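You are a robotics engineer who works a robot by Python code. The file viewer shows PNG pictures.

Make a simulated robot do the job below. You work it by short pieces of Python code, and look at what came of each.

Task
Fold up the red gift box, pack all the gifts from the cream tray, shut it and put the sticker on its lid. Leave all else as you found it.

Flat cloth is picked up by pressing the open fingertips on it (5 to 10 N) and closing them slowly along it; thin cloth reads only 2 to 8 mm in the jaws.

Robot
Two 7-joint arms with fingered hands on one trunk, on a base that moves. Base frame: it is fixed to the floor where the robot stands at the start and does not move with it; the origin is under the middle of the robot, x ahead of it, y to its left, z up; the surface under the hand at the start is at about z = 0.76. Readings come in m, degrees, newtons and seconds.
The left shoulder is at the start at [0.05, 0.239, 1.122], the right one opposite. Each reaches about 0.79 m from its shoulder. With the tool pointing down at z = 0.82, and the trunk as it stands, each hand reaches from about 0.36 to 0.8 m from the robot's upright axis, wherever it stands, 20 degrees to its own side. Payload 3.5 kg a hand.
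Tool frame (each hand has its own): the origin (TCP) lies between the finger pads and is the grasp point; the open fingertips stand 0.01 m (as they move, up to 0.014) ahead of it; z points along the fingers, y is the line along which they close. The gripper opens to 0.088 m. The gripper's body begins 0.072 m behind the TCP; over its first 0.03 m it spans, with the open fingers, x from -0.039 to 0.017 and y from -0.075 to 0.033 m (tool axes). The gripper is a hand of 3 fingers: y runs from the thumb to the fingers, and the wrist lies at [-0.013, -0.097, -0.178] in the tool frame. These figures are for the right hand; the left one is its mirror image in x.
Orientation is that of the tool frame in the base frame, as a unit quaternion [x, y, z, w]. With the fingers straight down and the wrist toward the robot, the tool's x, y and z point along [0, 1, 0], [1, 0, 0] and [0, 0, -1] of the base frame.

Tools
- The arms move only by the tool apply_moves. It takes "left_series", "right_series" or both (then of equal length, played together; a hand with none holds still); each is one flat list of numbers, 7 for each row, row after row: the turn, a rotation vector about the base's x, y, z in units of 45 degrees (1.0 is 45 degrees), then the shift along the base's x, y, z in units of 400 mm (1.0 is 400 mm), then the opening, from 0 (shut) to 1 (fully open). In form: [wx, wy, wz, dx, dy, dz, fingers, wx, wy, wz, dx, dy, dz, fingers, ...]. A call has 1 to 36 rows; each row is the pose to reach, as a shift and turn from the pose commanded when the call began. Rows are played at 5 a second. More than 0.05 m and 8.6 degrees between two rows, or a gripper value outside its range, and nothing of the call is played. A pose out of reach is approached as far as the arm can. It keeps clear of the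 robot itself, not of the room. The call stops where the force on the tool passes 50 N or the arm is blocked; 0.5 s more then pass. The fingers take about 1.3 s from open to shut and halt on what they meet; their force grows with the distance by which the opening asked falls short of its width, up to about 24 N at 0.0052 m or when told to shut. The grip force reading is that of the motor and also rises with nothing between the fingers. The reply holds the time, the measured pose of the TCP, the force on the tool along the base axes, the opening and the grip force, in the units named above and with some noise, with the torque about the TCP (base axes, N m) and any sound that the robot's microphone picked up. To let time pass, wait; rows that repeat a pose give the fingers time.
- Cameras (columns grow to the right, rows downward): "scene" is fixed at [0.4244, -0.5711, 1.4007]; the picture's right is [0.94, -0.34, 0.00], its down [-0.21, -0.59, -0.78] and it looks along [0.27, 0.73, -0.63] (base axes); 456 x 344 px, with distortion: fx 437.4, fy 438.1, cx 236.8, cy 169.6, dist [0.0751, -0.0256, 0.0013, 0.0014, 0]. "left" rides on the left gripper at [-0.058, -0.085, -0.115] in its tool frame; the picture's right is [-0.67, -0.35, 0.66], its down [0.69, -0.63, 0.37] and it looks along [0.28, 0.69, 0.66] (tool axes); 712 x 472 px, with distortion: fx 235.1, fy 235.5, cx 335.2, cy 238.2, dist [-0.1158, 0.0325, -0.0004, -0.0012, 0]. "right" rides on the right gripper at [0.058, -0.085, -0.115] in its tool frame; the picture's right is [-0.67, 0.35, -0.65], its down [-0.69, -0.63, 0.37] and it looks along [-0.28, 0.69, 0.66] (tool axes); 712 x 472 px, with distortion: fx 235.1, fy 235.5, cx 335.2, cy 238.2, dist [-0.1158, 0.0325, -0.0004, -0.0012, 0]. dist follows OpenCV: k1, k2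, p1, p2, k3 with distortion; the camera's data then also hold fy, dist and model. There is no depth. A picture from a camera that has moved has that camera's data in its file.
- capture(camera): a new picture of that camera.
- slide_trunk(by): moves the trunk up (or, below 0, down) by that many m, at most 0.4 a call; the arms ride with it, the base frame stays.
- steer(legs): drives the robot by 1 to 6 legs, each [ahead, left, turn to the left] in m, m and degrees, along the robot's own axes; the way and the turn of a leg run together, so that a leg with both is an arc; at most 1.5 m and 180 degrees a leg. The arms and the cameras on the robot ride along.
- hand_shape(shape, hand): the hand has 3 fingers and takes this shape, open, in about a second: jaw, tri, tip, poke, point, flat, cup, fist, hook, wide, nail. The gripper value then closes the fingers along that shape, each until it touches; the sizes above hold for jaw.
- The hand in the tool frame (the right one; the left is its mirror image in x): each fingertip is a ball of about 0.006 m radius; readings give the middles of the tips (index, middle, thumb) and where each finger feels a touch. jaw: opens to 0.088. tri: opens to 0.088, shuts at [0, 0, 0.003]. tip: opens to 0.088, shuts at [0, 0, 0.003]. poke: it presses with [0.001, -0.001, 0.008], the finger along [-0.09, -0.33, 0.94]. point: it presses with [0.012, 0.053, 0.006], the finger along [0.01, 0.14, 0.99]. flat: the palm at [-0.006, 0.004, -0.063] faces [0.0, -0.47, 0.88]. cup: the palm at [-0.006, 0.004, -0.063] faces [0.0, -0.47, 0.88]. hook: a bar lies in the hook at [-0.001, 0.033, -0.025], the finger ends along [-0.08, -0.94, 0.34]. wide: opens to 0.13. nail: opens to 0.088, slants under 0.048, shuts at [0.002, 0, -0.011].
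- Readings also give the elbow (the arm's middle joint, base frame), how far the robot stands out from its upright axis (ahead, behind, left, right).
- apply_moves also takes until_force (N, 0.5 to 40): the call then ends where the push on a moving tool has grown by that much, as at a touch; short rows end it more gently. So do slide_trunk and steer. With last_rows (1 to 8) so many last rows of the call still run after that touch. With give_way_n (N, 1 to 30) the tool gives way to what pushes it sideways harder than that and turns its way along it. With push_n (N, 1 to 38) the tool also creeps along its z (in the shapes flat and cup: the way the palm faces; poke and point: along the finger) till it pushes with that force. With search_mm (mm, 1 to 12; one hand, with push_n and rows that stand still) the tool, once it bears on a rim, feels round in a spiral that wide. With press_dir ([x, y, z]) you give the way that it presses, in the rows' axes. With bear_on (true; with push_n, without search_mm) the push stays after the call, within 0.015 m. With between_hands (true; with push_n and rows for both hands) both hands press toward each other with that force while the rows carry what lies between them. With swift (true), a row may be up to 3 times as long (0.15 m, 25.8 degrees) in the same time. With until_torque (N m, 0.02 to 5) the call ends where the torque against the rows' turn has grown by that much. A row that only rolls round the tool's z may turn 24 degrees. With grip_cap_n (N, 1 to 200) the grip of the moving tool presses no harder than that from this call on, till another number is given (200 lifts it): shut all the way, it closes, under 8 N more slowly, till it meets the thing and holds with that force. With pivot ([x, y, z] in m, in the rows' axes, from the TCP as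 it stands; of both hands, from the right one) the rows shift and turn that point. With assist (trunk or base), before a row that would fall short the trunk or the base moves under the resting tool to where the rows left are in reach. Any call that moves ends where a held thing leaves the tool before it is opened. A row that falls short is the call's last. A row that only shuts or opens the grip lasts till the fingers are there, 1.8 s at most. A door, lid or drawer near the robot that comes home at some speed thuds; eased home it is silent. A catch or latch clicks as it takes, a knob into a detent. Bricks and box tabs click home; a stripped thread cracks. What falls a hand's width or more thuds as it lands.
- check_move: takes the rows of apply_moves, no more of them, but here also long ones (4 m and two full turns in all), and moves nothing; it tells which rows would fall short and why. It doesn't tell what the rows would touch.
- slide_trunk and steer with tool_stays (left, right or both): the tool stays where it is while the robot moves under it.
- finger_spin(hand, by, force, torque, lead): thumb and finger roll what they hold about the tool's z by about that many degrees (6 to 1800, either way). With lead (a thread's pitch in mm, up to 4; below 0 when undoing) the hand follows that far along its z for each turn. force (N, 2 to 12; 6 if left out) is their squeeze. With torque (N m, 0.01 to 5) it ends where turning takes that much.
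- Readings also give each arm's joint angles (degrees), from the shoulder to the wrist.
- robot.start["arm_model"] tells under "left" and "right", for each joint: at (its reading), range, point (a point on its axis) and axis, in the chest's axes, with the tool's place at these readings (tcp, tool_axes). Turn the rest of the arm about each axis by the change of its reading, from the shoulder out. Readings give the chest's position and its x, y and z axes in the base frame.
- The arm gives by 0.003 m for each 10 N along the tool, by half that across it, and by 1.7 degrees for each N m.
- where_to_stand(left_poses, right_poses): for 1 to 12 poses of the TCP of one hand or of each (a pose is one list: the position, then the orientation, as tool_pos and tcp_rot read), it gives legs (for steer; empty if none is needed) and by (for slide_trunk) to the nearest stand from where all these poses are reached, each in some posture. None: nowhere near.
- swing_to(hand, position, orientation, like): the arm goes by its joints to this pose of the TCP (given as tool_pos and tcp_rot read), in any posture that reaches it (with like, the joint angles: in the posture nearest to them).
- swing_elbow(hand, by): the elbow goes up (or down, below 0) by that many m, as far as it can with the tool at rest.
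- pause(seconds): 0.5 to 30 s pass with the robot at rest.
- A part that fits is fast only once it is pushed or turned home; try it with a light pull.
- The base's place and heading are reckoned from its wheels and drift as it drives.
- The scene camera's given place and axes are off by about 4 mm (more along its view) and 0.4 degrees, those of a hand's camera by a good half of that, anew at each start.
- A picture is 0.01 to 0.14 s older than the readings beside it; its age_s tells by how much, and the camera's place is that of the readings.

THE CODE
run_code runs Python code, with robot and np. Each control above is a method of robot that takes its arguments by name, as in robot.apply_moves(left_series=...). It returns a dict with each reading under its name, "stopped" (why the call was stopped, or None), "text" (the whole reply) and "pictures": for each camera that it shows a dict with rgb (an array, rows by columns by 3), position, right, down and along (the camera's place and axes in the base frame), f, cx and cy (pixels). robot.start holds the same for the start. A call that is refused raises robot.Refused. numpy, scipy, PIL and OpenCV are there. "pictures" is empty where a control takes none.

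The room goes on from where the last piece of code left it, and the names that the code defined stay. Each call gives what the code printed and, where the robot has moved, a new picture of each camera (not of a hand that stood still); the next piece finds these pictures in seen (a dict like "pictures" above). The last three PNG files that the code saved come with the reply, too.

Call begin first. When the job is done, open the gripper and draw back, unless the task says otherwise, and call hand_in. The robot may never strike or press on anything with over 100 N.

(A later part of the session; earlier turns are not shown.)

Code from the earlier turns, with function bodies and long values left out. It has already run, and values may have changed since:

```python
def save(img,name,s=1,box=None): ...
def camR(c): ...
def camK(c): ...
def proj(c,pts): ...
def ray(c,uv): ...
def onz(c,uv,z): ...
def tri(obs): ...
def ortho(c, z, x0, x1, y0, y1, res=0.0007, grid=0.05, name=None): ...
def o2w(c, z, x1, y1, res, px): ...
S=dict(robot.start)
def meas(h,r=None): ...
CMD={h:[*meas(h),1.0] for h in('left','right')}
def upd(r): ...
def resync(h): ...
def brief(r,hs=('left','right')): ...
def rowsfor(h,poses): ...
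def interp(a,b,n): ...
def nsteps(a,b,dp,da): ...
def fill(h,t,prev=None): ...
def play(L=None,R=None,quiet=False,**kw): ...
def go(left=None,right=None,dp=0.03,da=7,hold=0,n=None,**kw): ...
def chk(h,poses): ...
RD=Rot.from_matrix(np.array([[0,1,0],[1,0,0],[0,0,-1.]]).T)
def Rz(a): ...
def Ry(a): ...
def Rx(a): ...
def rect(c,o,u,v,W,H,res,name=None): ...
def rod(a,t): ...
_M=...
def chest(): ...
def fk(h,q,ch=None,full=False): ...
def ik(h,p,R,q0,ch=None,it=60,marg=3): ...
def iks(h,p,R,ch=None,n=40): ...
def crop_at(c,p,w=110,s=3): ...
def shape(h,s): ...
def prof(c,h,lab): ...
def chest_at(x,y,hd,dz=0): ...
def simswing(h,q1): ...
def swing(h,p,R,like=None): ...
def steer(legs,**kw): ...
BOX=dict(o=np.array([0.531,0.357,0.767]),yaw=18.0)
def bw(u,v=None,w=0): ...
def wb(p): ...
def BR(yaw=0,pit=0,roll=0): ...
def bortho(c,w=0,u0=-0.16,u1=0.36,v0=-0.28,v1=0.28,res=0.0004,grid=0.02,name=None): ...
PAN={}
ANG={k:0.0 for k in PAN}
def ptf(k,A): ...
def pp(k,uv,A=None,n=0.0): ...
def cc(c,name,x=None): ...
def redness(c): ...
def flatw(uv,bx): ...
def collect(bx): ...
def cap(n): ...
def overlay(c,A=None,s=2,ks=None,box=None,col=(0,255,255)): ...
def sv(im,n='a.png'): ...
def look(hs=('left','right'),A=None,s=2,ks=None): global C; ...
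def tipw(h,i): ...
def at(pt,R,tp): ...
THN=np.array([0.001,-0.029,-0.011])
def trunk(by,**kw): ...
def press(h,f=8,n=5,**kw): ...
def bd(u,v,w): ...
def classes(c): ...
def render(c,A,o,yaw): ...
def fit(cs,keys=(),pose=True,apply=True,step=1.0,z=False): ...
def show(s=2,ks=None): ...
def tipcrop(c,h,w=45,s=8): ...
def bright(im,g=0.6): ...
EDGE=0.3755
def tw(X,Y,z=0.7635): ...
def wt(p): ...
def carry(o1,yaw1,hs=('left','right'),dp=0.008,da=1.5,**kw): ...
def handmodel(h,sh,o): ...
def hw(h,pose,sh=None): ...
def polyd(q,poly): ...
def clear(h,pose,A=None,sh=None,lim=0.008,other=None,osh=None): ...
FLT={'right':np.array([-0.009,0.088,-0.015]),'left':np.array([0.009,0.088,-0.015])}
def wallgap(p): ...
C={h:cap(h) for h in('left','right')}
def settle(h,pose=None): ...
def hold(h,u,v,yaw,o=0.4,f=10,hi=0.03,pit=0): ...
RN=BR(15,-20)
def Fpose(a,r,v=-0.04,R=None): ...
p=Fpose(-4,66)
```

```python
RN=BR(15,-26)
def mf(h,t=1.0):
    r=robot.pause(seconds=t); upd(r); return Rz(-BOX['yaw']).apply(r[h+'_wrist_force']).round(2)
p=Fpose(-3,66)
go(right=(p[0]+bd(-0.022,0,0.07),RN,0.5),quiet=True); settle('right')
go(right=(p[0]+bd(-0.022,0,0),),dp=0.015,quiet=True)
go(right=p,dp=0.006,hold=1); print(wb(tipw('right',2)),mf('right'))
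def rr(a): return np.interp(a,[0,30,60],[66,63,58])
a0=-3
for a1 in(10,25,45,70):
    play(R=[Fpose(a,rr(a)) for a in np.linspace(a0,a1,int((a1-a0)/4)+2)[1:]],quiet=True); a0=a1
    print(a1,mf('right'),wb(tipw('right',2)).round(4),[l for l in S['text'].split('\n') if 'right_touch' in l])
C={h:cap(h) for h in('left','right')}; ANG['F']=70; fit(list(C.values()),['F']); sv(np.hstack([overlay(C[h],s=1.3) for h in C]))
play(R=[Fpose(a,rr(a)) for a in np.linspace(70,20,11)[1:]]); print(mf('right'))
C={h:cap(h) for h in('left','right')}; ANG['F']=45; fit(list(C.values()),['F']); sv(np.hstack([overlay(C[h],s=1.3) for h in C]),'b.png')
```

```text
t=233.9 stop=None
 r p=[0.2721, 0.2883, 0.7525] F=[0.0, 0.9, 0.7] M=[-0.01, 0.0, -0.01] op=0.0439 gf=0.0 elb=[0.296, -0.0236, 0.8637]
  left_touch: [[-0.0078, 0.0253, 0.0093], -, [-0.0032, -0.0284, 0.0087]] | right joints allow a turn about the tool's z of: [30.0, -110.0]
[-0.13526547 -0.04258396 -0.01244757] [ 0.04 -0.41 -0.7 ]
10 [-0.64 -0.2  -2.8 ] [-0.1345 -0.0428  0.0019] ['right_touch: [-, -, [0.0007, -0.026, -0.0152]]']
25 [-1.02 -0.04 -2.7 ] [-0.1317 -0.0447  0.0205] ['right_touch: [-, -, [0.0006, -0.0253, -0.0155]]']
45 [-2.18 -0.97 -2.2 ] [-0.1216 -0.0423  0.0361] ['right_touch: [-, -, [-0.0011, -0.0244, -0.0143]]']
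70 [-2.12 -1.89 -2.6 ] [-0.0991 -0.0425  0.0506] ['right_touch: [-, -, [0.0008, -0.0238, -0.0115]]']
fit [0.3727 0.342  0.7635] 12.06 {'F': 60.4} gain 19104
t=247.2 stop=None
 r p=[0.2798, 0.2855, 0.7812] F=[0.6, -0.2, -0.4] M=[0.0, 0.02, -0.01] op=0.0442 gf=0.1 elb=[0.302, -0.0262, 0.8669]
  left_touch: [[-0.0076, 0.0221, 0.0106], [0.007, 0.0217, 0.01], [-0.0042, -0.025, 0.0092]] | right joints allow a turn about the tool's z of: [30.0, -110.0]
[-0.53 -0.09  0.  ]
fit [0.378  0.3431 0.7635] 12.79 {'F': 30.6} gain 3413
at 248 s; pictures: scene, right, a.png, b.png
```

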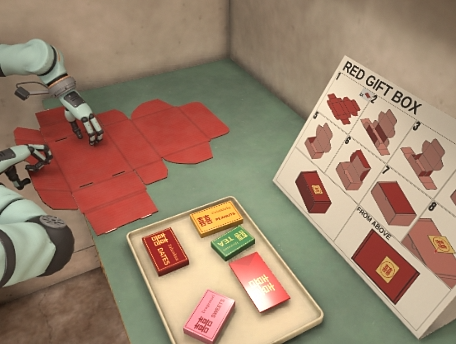

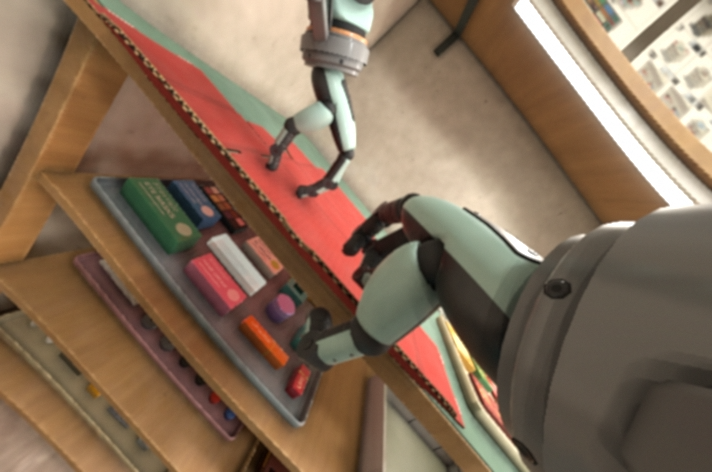

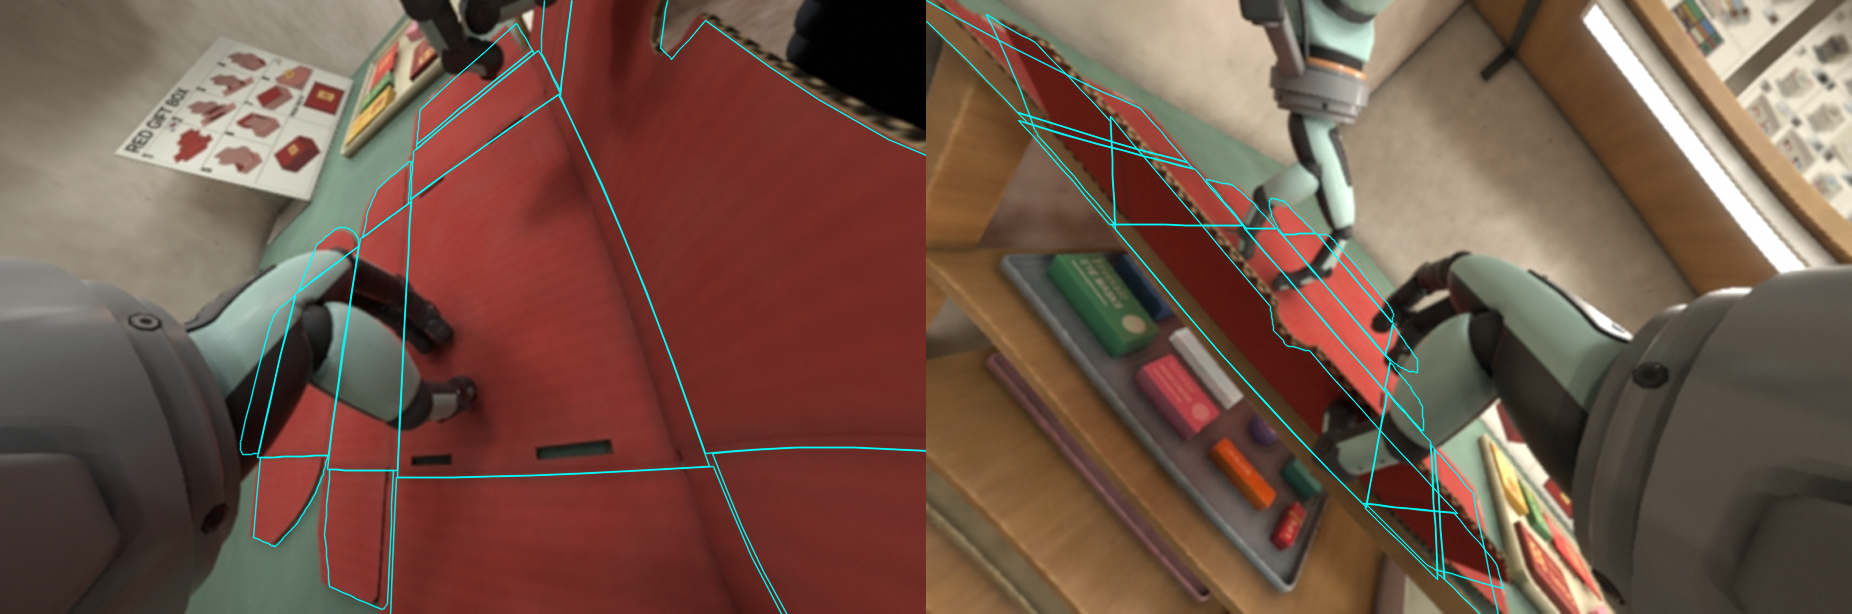

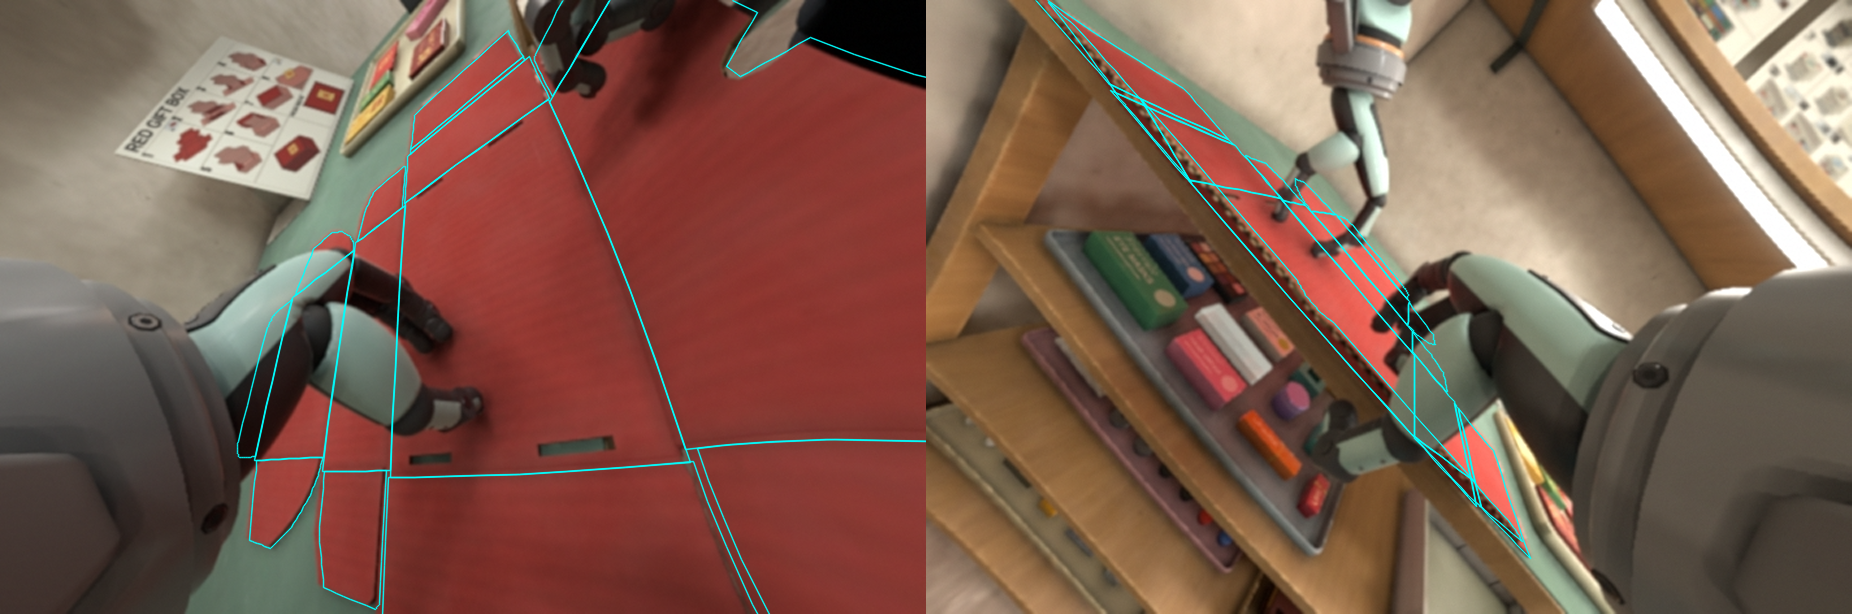

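```python
p=CMD['right'][0]
go(right=(p+bd(-0.025,0,0),),dp=0.01,quiet=True); go(right=(p+bd(-0.025,0,0.07),),quiet=True)
resync('left')
go(left=(CMD['left'][0]+[0,0,0.04],),right=(bw(-0.02,-0.18,0.08),BR(25,0)),quiet=True)
shape('right','point'); shape('left','point')
C={h:cap(h) for h in('left','right')}; fit(list(C.values()),['F'])
PT={'right':np.array([0.011,0.052,0.001]),'left':np.array([-0.011,0.052,0.001])}
RL=BR(-5,0); RR=BR(25,0)
pl=bw(0.148,0.136,0.0025); pr=bw(0.077,-0.212,0.0025)
go(left=(at(pl+[0,0,0.02],RL,PT['left']),RL),right=(at(pr+[0,0,0.02],RR,PT['right']),RR),quiet=True)
settle('left');settle('right')
go(left=(at(pl,RL,PT['left']),RL),right=(at(pr,RR,PT['right']),RR),dp=0.004,hold=2)
print(wb(tipw('left',0)),wb(tipw('right',0)))
go(left=(CMD['left'][0]+bd(0.140-wb(tipw('left',0))[0],0,0),),right=(CMD['right'][0]+bd(0.069-wb(tipw('right',0))[0],0,0),),dp=0.003,quiet=True)
carry(tw(0.409,wt(BOX['o'])[1]),8.6,dp=0.004,da=0.7)
go(left=(CMD['left'][0]+bd(0.003,0,0.02),),right=(CMD['right'][0]+bd(0.003,0,0.02),),dp=0.01,quiet=True)
go(left=(bw(0.02,0.1,0.12),BR(-20,10)),right=(bw(0.05,-0.16,0.12),BR(35,10)),quiet=True)
C={h:cap(h) for h in('left','right')}; fit(list(C.values()),['F']); print(wt(BOX['o'])); sv(np.hstack([overlay(C[h],s=1.3) for h in C]))
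```

```text
fit [0.3798 0.3424 0.7635] 12.64 {'F': 29.3} gain 1031
t=261.9 stop=None
 l p=[0.4421, 0.5122, 0.7669] F=[-0.2, -0.3, -0.4] M=[0.03, -0.01, 0.01] op=0.0804 gf=0.1 elb=[0.0587, 0.4874, 1.0027]
 r p=[0.4658, 0.1116, 0.7667] F=[0.3, -0.5, -0.4] M=[0.0, 0.0, 0.0] op=0.0 gf=0.0 elb=[0.3705, -0.2366, 0.8706]
  left joints allow a turn about the tool's z of: [40.0, -100.0] | right joints allow a turn about the tool's z of: [50.0, -290.0]
[0.14931995 0.13565389 0.00357285] [ 0.07647872 -0.21171689  0.00352201]
t=264.8 stop=None
 l p=[0.4268, 0.5036, 0.7665] F=[0.6, -0.4, 0.5] M=[-0.01, -0.03, 0.01] op=0.0804 gf=0.1 elb=[0.0441, 0.4975, 1.0048]
 r p=[0.424, 0.1025, 0.768] F=[0.2, 0.5, 0.9] M=[0.06, -0.03, -0.01] op=0.0 gf=0.1 elb=[0.3575, -0.2361, 0.8554]
  left_touch: [[-0.013, 0.0504, 0.0023], -, -] | right_touch: [[0.013, 0.0514, 0.0035], -, -] | left joints allow a turn about the tool's z of: [50.0, -110.0] | right joints allow a turn about the tool's z of: [30.0, -310.0]
fit [0.3596 0.3401 0.7635] 9.68 {'F': 28.5} gain 5386
[0.40642884 0.28253567 0.7635    ]
at 267 s; pictures: scene, right, left, a.png
```

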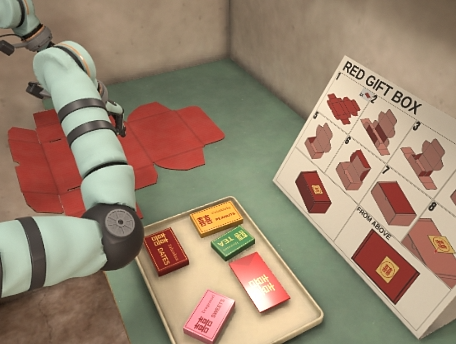

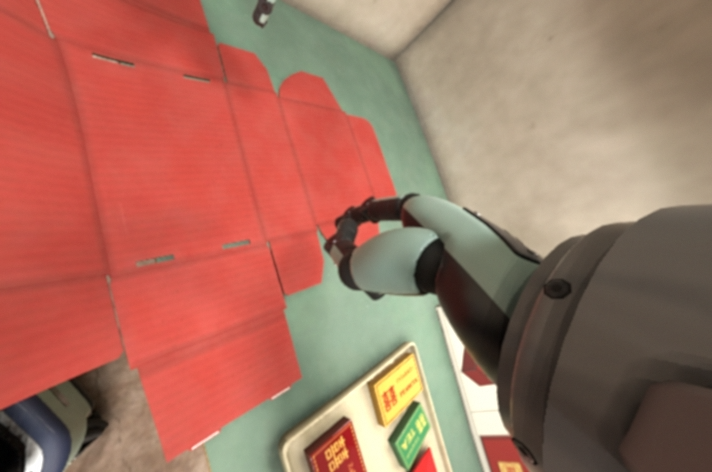

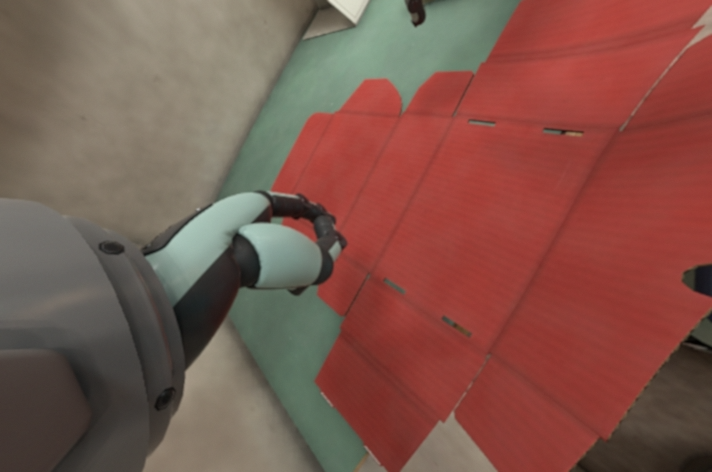

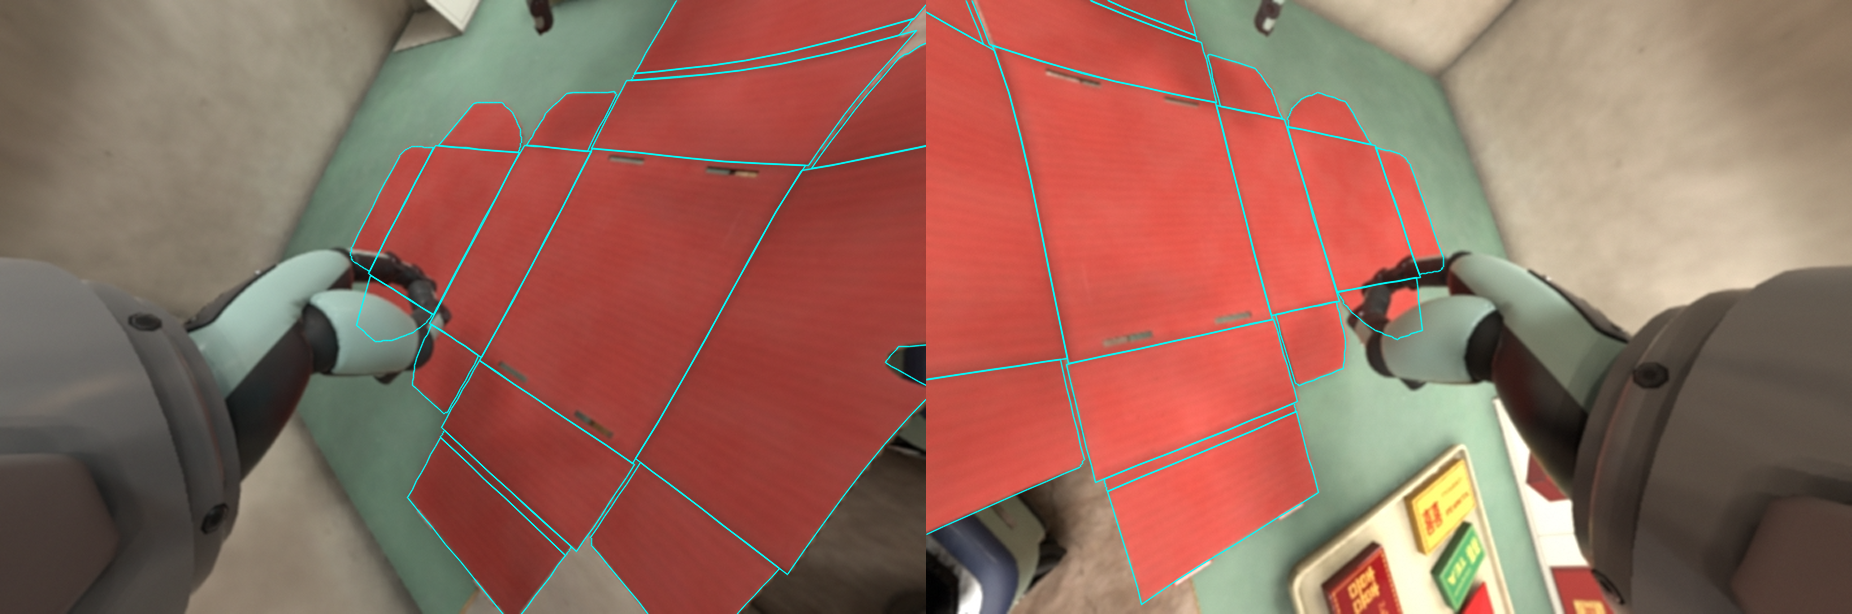

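```python
def armclear(h,q=None,ch=None):
    q=S[h+'_joint angles'] if q is None else q
    p,RR_,pts,_=fk(h,q,ch,True)
    P_=np.r_[np.linspace(pts[3],pts[4],3),np.linspace(pts[4],pts[5],4)[1:],[pts[6]]]; r=np.array([.07,.065,.06,.055,.052,.05,.05])
    T=wt(P_); top=np.where(T[:,1]<0.04,0.795,0.764)
    dz=T[:,2]-top; dx=np.maximum(EDGE-T[:,0],0); dt=np.where(dz>0,np.hypot(dz,dx),dx)-r
    dw=0.63-T[:,1]-r
    return round(float(dt.min()),3),round(float(dw.min()),3)
def splay(L=None,R=None,k=5,lim=0.015,**kw):
    n=len(L or R); q=kw.pop('quiet',False)
    for i in range(0,n,k):
        r=play(L[i:i+k] if L else None,R[i:i+k] if R else None,quiet=True,**kw)
        ac={h:armclear(h) for h,X in(('left',L),('right',R)) if X}
        if r['stopped'] or 'out of reach' in r['text'] or min(a[0] for a in ac.values())<lim or min(a[1] for a in ac.values())<0.008:
            print('HALT at row',i+k,ac); brief(r); raise RuntimeError('halt')
    if not q: brief(r,list(ac)); print(ac)
    return r
def sgo(left=None,right=None,dp=0.03,da=7,hold=0,**kw):
    T={h:fill(h,t) for h,t in(('left',left),('right',right)) if t is not None}
    n=max(nsteps(CMD[h],T[h],dp,da) for h in T)
    X={h:interp(CMD[h],T[h],n)+[T[h]]*hold for h in T}
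    return splay(X.get('left'),X.get('right'),**kw)
def dense(h,poses,dp=0.02,da=6,start=None):
    prev=start or CMD[h]; out=[]
    for t in poses:
        t=fill(h,t,prev); out+=interp(prev,t,nsteps(prev,t,dp,da)); prev=t
    return out
def follow(h,poses,q0=None,ch=None,v=True):
    q=np.array(S[h+'_joint angles'] if q0 is None else q0,float); prev=fill(h,poses[0]) if q0 is not None else CMD[h]; m=_M[h]
    for t in poses:
        t=fill(h,t,prev)
        for s in interp(prev,t,nsteps(prev,t,0.02,5)):
            q2,pts=ik(h,s[0],s[1],q,ch)
            if q2 is None: print('   IK fail',s[0].round(3),q.round()); return None
            q=q2
        prev=t
        if v: print('  ',q.round(),'marg',round(min((q-m['rg'][:,0]).min(),(m['rg'][:,1]-q).min())),'elb',pts[3].round(2),armclear(h,q,ch))
    return q
FING=np.array([-0.002,0.0235,0.0035])
def Bpose(th,r=None,beta=None,v=-88,tilt=0,gap=0):
    r=np.interp(th,[10,60],[130,112]) if r is None else r
    beta=np.interp(th,[10,50,120],[-10,15,40]) if beta is None else beta
    R=Rz(BOX['yaw'])*Ry(90-th)*Rx(90-beta)*RD*Rx(tilt)
    return (at(bw(pp('B',(69+r,v),dict(ANG,B=th),-9-gap)),R,FING),R,0.4)
path=[Bpose(t) for t in(20,40,60,80,100,120)]
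RL=BR(-20,5); PLh=(at(bw(0.015,0.0,0.006),RL,FLT['left']),RL,1.0)
for t,p in zip((20,40,60,80,100,120),path): print(t,clear('right',p,dict(ANG,B=t),'jaw',other=PLh,osh='flat'),clear('left',PLh,dict(ANG,B=t,lid=10),'flat'))
for m_,q,pts in iks('right',path[0][0],path[0][1],n=60)[:8]: print(round(m_),q.round(),pts[3].round(2))
follow('right',path); chk('right',path);
```

```text
20 {'lid:index': 1, 'lid:middle': 1, 'DR:palm': -1, 'DR:index': -1, 'DR:middle': 5, 'table:middle': 7} {'base:index': 6, 'base:middle': 1, 'table:middle': 3}
40 {'lid:index': 1, 'lid:middle': 1, 'DR:palm': -6, 'DR:index': -1, 'DR:middle': 4} {'base:index': 6, 'base:middle': 1, 'table:middle': 3}
60 {'lid:index': 1, 'lid:middle': 1, 'DR:palm': -10, 'DR:index': 0, 'DR:middle': 3} {'base:index': 6, 'base:middle': 1, 'table:middle': 3}
80 {'lid:index': 2, 'lid:middle': 2, 'DR:palm': -13, 'DR:index': 0, 'DR:middle': 3} {'base:index': 6, 'base:middle': 1, 'table:middle': 3}
100 {'lid:index': 2, 'lid:middle': 2, 'DR:palm': -15, 'DR:index': 1, 'DR:middle': 3} {'base:index': 6, 'base:middle': 1, 'table:middle': 3}
120 {'lid:index': 3, 'lid:middle': 3, 'DR:palm': -15, 'DR:index': 1, 'DR:middle': 3} {'base:index': 6, 'base:middle': 1, 'T:wrist': 5, 'table:middle': 3}
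63 [ 88.  42. -84.  70. -72.  18. -57.] [ 0.43 -0.15  1.  ]
56 [  71.   36.  -52.   70. -108.   40.  -57.] [ 0.41 -0.16  0.92]
46 [  96.   42. -101.   70.  -29.   10.  -85.] [ 0.43 -0.14  1.04]
44 [  98.   42. -103.   70.  -19.   10.  -93.] [ 0.43 -0.14  1.04]
41 [ 89.  43. -88.  70. 123. -16. 128.] [ 0.43 -0.15  1.01]
40 [ 87.  42. -84.  70. 117. -18. 132.] [ 0.43 -0.15  1.  ]
35 [ 102.   40. -112.   70.   21.   10. -127.] [ 0.43 -0.12  1.06]
31 [ 58.   8.  -2.  69.  68. -75. 136.] [ 0.32 -0.09  0.84]
   [ 58.  13. -10.  69.  72. -70. 138.] marg 34 elb [ 0.34 -0.11  0.84] (-0.012, 0.519)
   [ 57.  17. -14.  81.  70. -72. 127.] marg 40 elb [ 0.34 -0.12  0.84] (-0.008, 0.521)
   [ 54.  19. -19.  94.  60. -73. 121.] marg 42 elb [ 0.34 -0.14  0.83] (-0.005, 0.518)
   [ 50.  20. -25. 107.  43. -73. 117.] marg 37 elb [ 0.33 -0.15  0.82] (0.001, 0.514)
   [ 46.  19. -34. 116.  22. -73. 114.] marg 28 elb [ 0.31 -0.16  0.8 ] (0.016, 0.507)
   [ 41.  18. -46. 119.  -6. -71. 112.] marg 25 elb [ 0.28 -0.18  0.78] (0.046, 0.499)
every row is in reach
right fingertips at the last pose, as now bent (base frame): [[0.413, 0.265, 0.89], [0.362, 0.207, 0.875], [0.383, 0.246, 0.891]]
at 267 s; pictures: scene
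```

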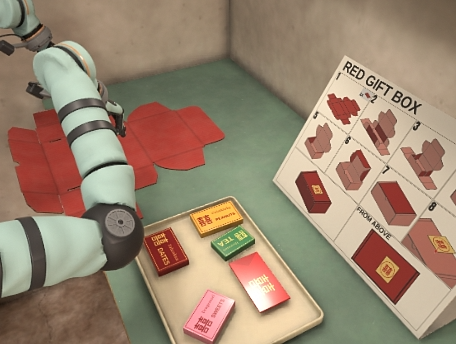

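```python
def Bpose(th,r=None,beta=None,v=None,gap=0,lag=None):
    r=np.interp(th,[10,60],[135,130]) if r is None else r
    beta=np.interp(th,[10,50,120],[-5,10,30]) if beta is None else beta
    v=np.interp(th,[10,60,120],[-102,-110,-114]) if v is None else v
    lag=np.interp(th,[15,90,120],[0,3,12]) if lag is None else lag
    R=Rz(BOX['yaw'])*Ry(90-th+lag)*Rx(90-beta)*RD
    return (at(bw(pp('B',(69+r,v),dict(ANG,B=th),-9-gap)),R,FING),R,0.4)
RL=BR(-15,0); PLh=(at(bw(0.012,0.0,0.006),RL,FLT['left']),RL,1.0)
for t in (15,40,60,80,100,120,128):
    p=Bpose(t); print(t,clear('right',p,dict(ANG,B=t),'jaw',other=PLh,osh='flat',lim=0.015),clear('left',PLh,dict(ANG,B=t,lid=10),'flat',lim=0.015))
RLs=BR(-15,22); PLs=(at(bw(-0.06,0.0,0.006),RLs,FLT['left']),RLs,1.0); print(clear('left',PLs,sh='flat',lim=0.015))
chk('left',[(PLs[0]+[0,0,0.05],RLs),PLs,PLh]); follow('left',[PLs,PLh])
```

```text
15 {'lid:index': 3, 'lid:middle': 3, 'DR:palm': 9, 'DR:index': 1, 'DR:middle': 1, 'table:palm': 15, 'table:index': 2, 'table:middle': -1} {'base:index': 6, 'base:middle': 1, 'table:index': 8, 'table:middle': 3}
40 {'lid:index': 6, 'lid:middle': 7, 'DR:palm': 13, 'DR:index': 1, 'DR:middle': 1} {'base:index': 6, 'base:middle': 1, 'table:index': 8, 'table:middle': 3}
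60 {'lid:index': 8, 'lid:middle': 10, 'DR:palm': 14, 'DR:index': 1, 'DR:middle': 1} {'base:index': 6, 'base:middle': 1, 'table:index': 8, 'table:middle': 3}
80 {'lid:index': 9, 'lid:middle': 12, 'DR:palm': 13, 'DR:index': 2, 'DR:middle': 1} {'base:index': 6, 'base:middle': 1, 'table:index': 8, 'table:middle': 3}
100 {'lid:index': 10, 'lid:middle': 14, 'DR:palm': 12, 'DR:index': 3, 'DR:middle': 2} {'base:index': 6, 'base:middle': 1, 'table:index': 8, 'table:middle': 3}
120 {'lid:index': 11, 'DR:palm': 10, 'DR:index': 4, 'DR:middle': 1} {'base:index': 6, 'base:middle': 1, 'table:index': 8, 'table:middle': 3}
128 {'lid:index': 11, 'DR:palm': 11, 'DR:index': 4, 'DR:middle': 2} {'base:index': 6, 'base:middle': 1, 'T:flange': 10, 'T:wrist': -5, 'table:index': 8, 'table:middle': 3}
{'base:index': 8, 'base:middle': 1, 'F:index': 6, 'F:middle': 5, 'table:index': 11, 'table:middle': 3}
every row is in reach
left fingertips at the last pose, as now bent (base frame): [[0.333, 0.327, 0.755], [0.277, 0.351, 0.803], [0.306, 0.325, 0.778]]
   [ 83.  76. -78. 130.  93. -77.  66.] marg 14 elb [-0.02  0.52  1.06] (0.161, 0.039)
   [ 69.  74. -72. 125.  59. -55.  66.] marg 19 elb [-0.04  0.52  1.01] (0.112, 0.036)
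at 267 s; pictures: scene
```

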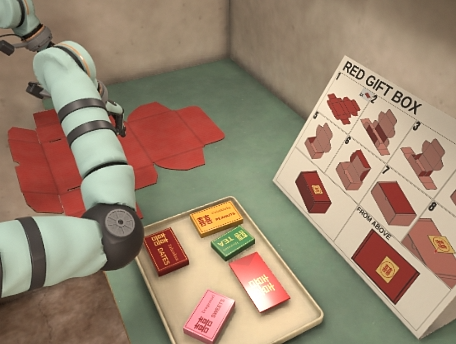

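```python
shape('left','flat'); shape('right','jaw')
p=Bpose(18)
sgo(right=(p[0]+bd(0,-0.085,0.06),p[1],0.4))
print(S['right_joint angles'])
sgo(left=(PLs[0]+[0,0,0.03],RLs)); settle('left'); print(wb(tipw('left',1)))
go(left=(PLs[0]+[0,0,-0.007],RLs),dp=0.003,hold=3); print(wb(tipw('left',1)))
C={h:cap(h) for h in('left','right','scene')}; sv(overlay(C['right'],s=1.5))
```

```text
HALT at row 20 {'right': (0.007, 0.623)}
t=274.7 stop=None
 l p=[0.3666, 0.4407, 0.8833] F=[0.0, 0.0, -0.2] M=[0.03, 0.02, -0.02] op=0.0804 gf=0.0 elb=[0.0172, 0.5098, 1.0765]
 r p=[0.584, 0.1849, 0.879] F=[-0.1, 0.0, 0.8] M=[-0.03, 0.0, -0.01] op=0.035 gf=0.1 elb=[0.3672, -0.1812, 0.865]
  right joints allow a turn about the tool's z of: [60.0, -70.0]
Traceback (most recent call last):
  File "code48", line 4, in <module>
    sgo(right=(p[0]+bd(0,-0.085,0.06),p[1],0.4))
    ~~~^^^^^^^^^^^^^^^^^^^^^^^^^^^^^^^^^^^^^^^^^
  File "code46", line 23, in sgo
    return splay(X.get('left'),X.get('right'),**kw)
  File "code46", line 16, in splay
    print('HALT at row',i+k,ac); brief(r); raise RuntimeError('halt')
                                           ^^^^^^^^^^^^^^^^^^^^^^^^^^
RuntimeError: halt
at 275 s; pictures: scene, right
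```

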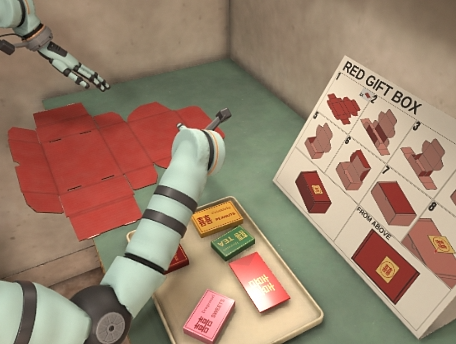

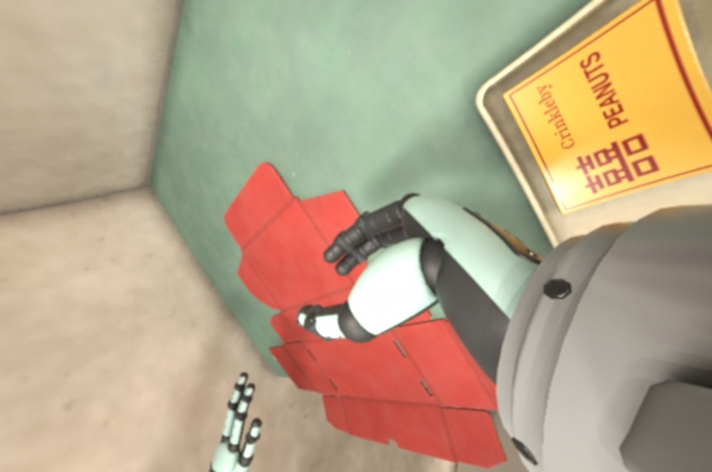

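```python
def elbow(h,by):
    r=robot.swing_elbow(hand=h,by=by); upd(r); brief(r,[h]); print(S[h+'_joint angles'],armclear(h))
elbow('right',0.15)
p=Bpose(18)
sgo(right=(p[0]+bd(0,-0.085,0.01),p[1],0.4),k=2,dp=0.015)
print(S['right_joint angles'])
```

```text
t=276.3 stop=None
 r p=[0.5826, 0.1832, 0.8788] F=[-0.5, -0.5, 0.2] M=[0.01, 0.0, -0.01] op=0.0353 gf=0.1 elb=[0.4245, -0.2459, 1.0157]
[80.0, 59.5, -68.5, 82.0, 124.7, -35.2, 129.3] (0.09, 0.624)
t=278.1 stop=None
 r p=[0.5836, 0.182, 0.8299] F=[0.4, -0.1, -0.8] M=[0.01, 0.01, -0.02] op=0.0353 gf=0.1 elb=[0.42, -0.2417, 0.9799]
  right joints allow a turn about the tool's z of: [60.0, -20.0]
{'right': (0.042, 0.624)}
[74.4, 55.5, -66.6, 78.0, 124.3, -33.5, 122.9]
at 278 s; pictures: scene, right
```

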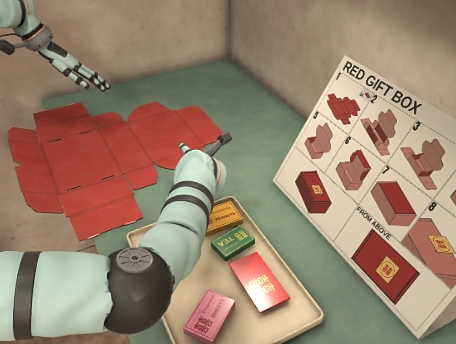

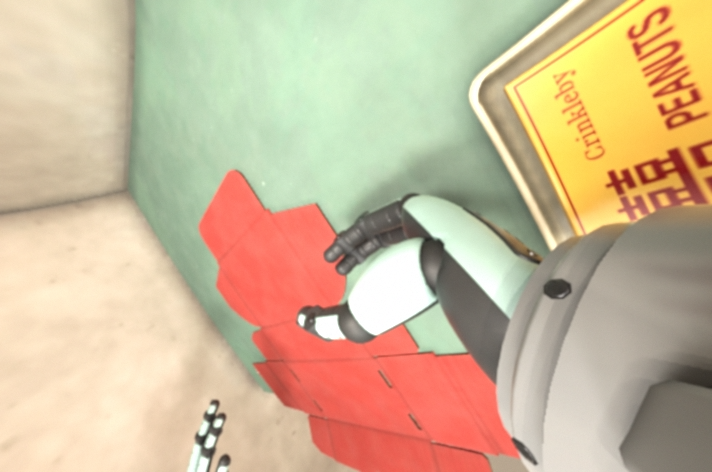

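```python
sgo(left=(PLs[0]+[0,0,0.025],RLs)); settle('left'); print(wb(tipw('left',1)))
go(left=(PLs[0]+[0,0,-0.006],RLs),dp=0.002,hold=3); print(wb(tipw('left',1)))
C={h:cap(h) for h in('left','right','scene')}; sv(overlay(C['scene'],s=3,box=(0,40,300,260)))
```

```text
t=280.6 stop=None
 l p=[0.2128, 0.3294, 0.8139] F=[0.5, 0.1, 1.1] M=[-0.01, 0.02, 0.0] op=0.0804 gf=0.1 elb=[-0.0321, 0.5205, 1.0772]
  left joints allow a turn about the tool's z of: [90.0, -120.0]
{'left': (0.184, 0.041)}
[-0.05864743  0.00091713  0.0330799 ]
t=285.6 stop=None
 l p=[0.2131, 0.3303, 0.7841] F=[-0.3, -0.5, 2.9] M=[0.02, -0.29, 0.06] op=0.0804 gf=0.1 elb=[-0.0255, 0.5221, 1.0597]
  left_touch: [-, [0.0089, 0.0911, -0.0126], -] | left joints allow a turn about the tool's z of: [100.0, -120.0]
[-0.05675012 -0.00017722  0.00419427]
at 286 s; pictures: scene, left, a.png
```

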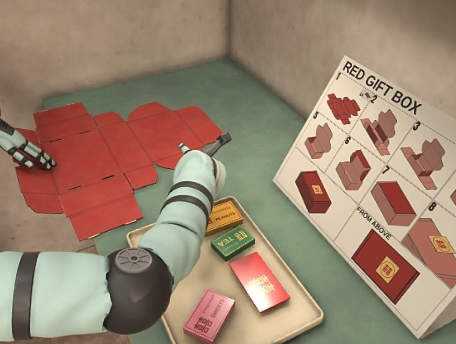

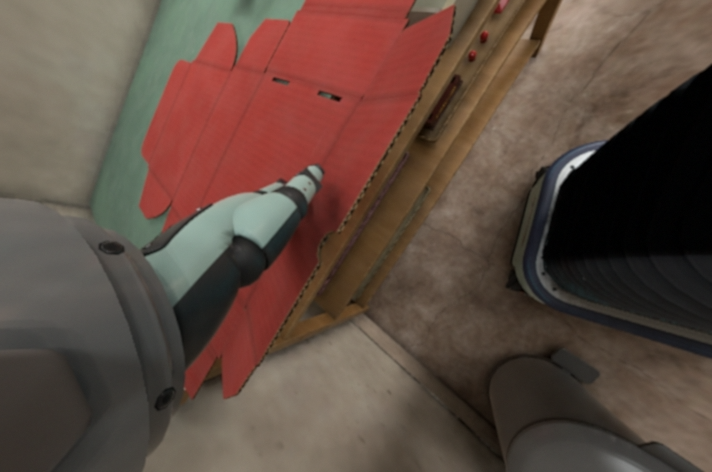

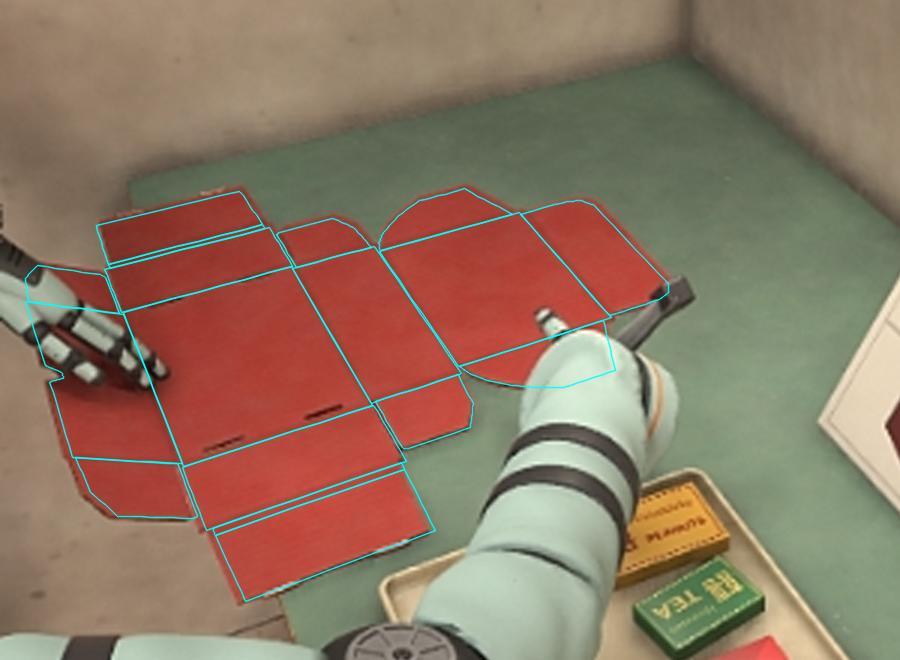

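```python
for i in range(2):
    go(left=(CMD['left'][0]+bd(-0.002,0,-0.004),),dp=0.001,hold=3); print(wb(tipw('left',1)))
C={h:cap(h) for h in('left','right','scene')}; sv(overlay(C['scene'],s=3,box=(0,40,300,260))); sv(overlay(C['right'],s=1.5),'b.png')
```

```text
t=287.7 stop=None
 l p=[0.2117, 0.3287, 0.7801] F=[0.6, 0.5, 3.5] M=[-0.02, -0.29, 0.05] op=0.0804 gf=0.1 elb=[-0.0268, 0.5228, 1.0586]
  left_touch: [-, [0.0091, 0.0907, -0.0123], -] | left joints allow a turn about the tool's z of: [100.0, -110.0]
[-0.06004244 -0.00058667 -0.00086747]
t=289.4 stop=None
 l p=[0.2093, 0.3291, 0.7761] F=[0.7, 0.8, 3.5] M=[0.01, -0.31, -0.02] op=0.0804 gf=0.2 elb=[-0.0244, 0.5242, 1.0564]
  left_touch: [-, [0.0109, 0.0952, -0.0154], -] | left joints allow a turn about the tool's z of: [100.0, -110.0]
[-0.06123618  0.00018716 -0.00359291]
at 289 s; pictures: scene, left, a.png, b.png
```

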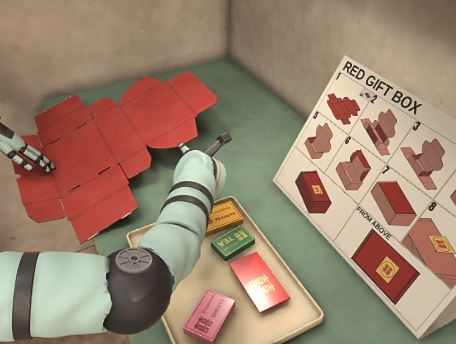

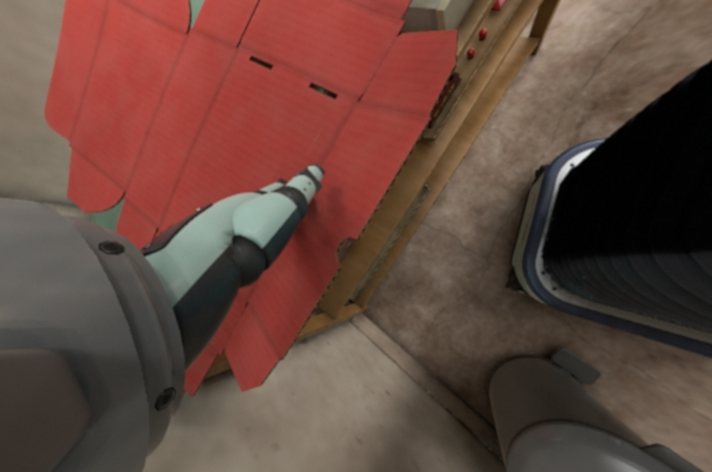

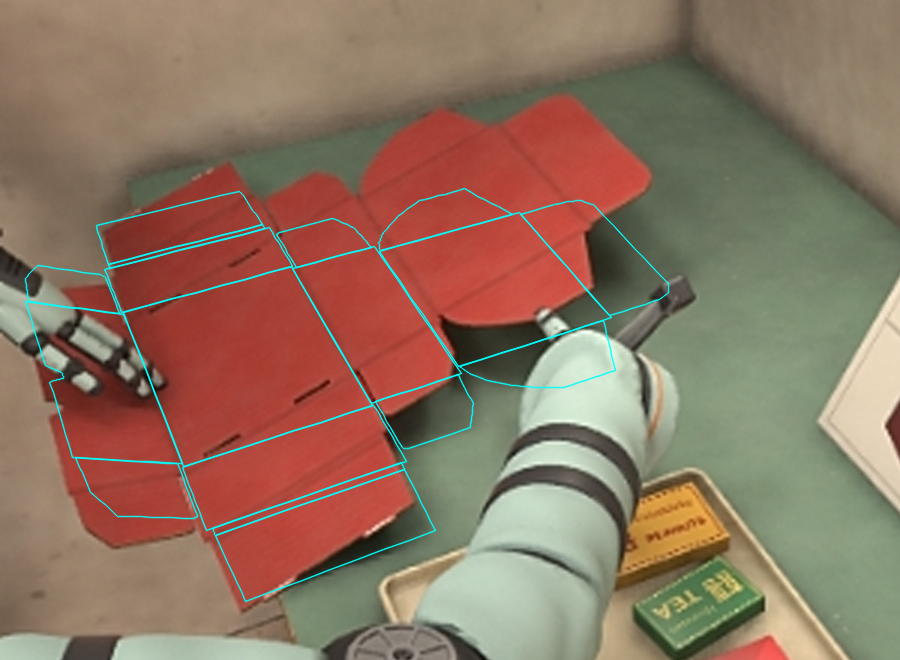

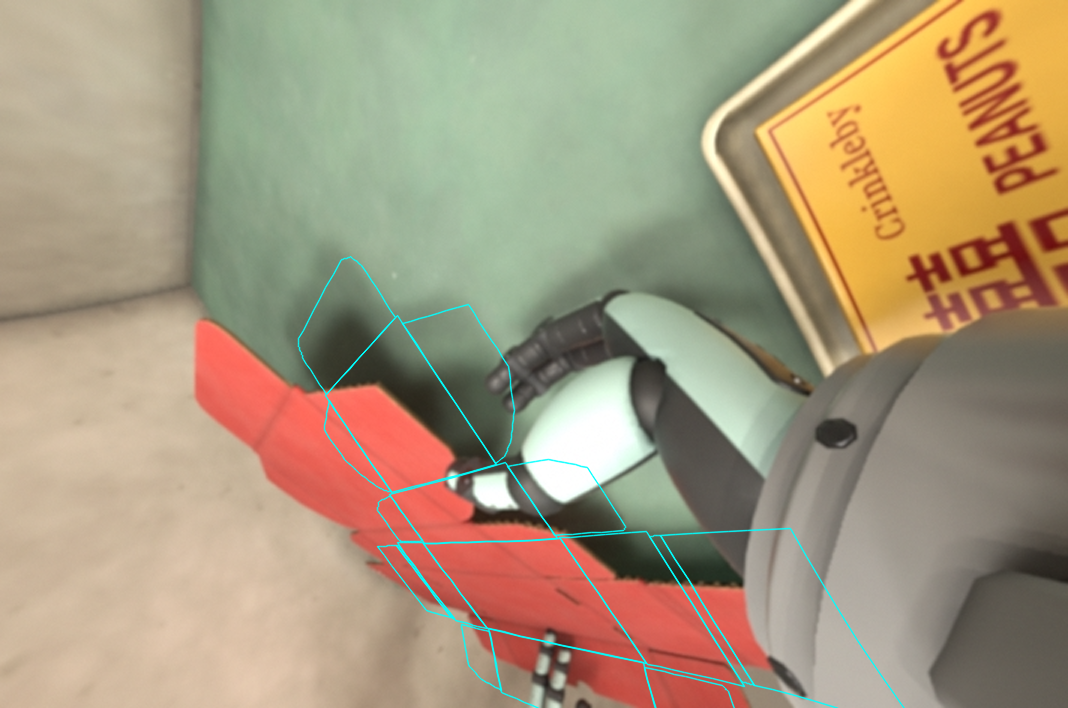

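```python
PIV=[-0.031]
def ptf(k,A):
    par,hp,d,_=PAN[k]
    if par is None:
        Q=rod(np.array([0,-1.,0]),np.radians(A.get('tilt',0))); h_=np.array([PIV[0],0,-0.003]); return Q,h_-Q@h_
    R,t=ptf(par,A); hp=np.array([hp[0],hp[1],0])/1000; ax=np.array([d[1],-d[0],0.])
    Q=rod(ax,np.radians(A.get(k,0))); return R@Q,t+R@(hp-Q@hp)
ANG['tilt']=14
fit(list(C.values()),['tilt','B'])
print(pp('lid',(204,-100)),wb(tipw('right',0)),wb(tipw('right',2)))
sv(np.hstack([overlay(C[h],s=1.3) for h in ('left','right')]))
```

```text
fit [0.3598 0.3393 0.7635] 9.48 {'tilt': 17.7, 'B': -0.8} gain 11667
[ 0.19255739 -0.1         0.06939742] [ 0.20512152 -0.18826425  0.04496288] [ 0.18610453 -0.18844284  0.08929573]
at 289 s; pictures: a.png
```

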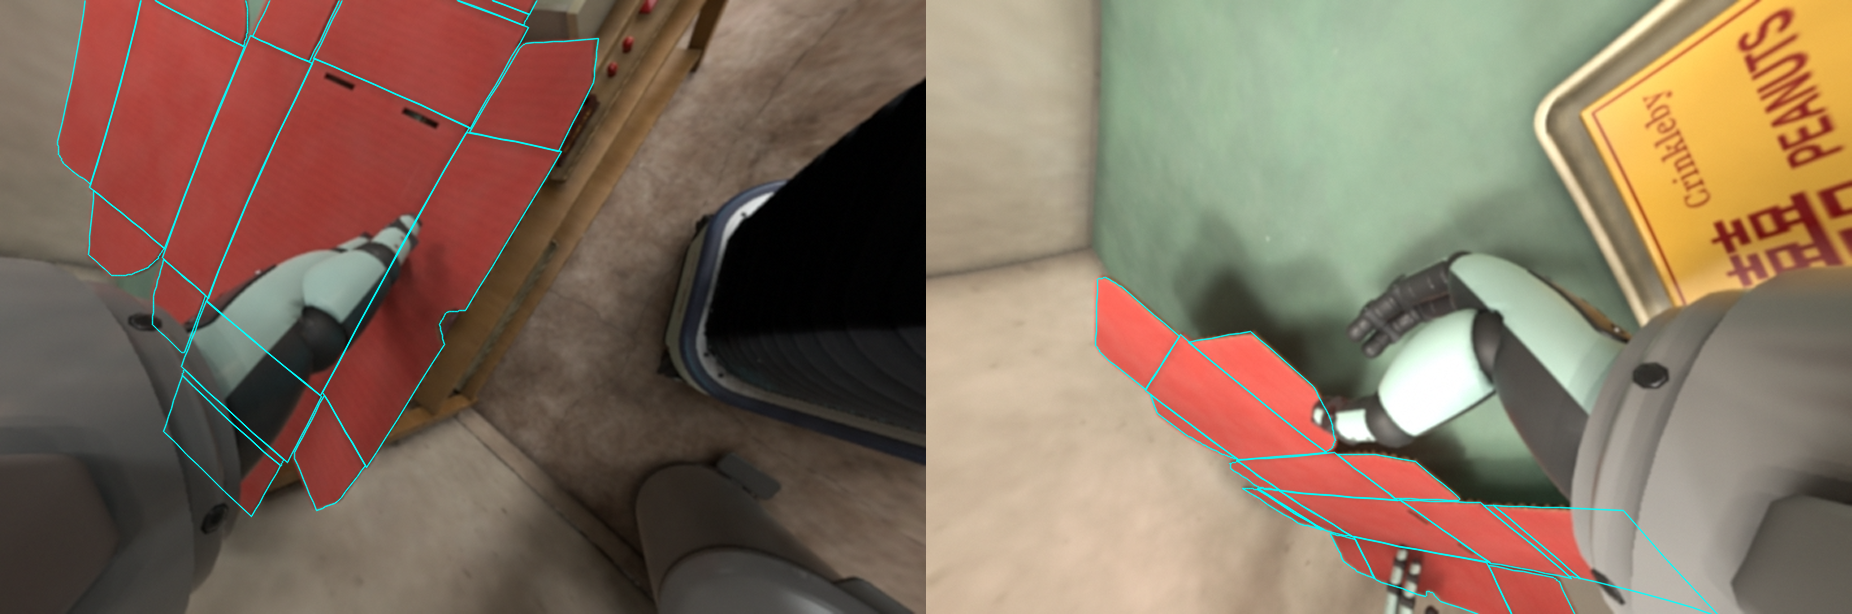

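```python
p=Bpose(18)
sgo(right=(p[0]+bd(0,0,0.008),p[1],0.4),k=4,dp=0.012)
go(left=(CMD['left'][0]+bd(0.001,0,0.006),),right=p,n=6,quiet=True)
go(left=(CMD['left'][0]+bd(0.0,0,0.035),),dp=0.006,quiet=True)
RL=BR(-15,5); PLh=(at(bw(0.028,-0.015,0.006),RL,FLT['left']),RL,1.0)
sgo(left=(PLh[0]+[0,0,0.03],RL))
C={h:cap(h) for h in('left','right','scene')}; ANG['tilt']=10; fit(list(C.values()),['tilt'])
sv(np.hstack([overlay(C[h],s=1.3) for h in ('left','right')]))
```

```text
t=292.9 stop=None
 r p=[0.5455, 0.2615, 0.8952] F=[0.2, 0.7, -1.4] M=[-0.02, -0.03, 0.01] op=0.036 gf=0.1 elb=[0.435, -0.1884, 1.0366]
  right joints allow a turn about the tool's z of: [60.0, -10.0]
{'right': (0.139, 0.54)}
t=298.2 stop=None
 l p=[0.2992, 0.331, 0.7913] F=[0.7, 0.0, 0.9] M=[0.01, 0.03, 0.0] op=0.0804 gf=0.0 elb=[-0.0038, 0.5176, 1.0405]
  left joints allow a turn about the tool's z of: [120.0, -70.0]
{'left': (0.136, 0.047)}
fit [-0.4185  1.3052  0.7635] 218.82 {'tilt': -79.2} gain 116563
at 298 s; pictures: scene, right, left, a.png
```

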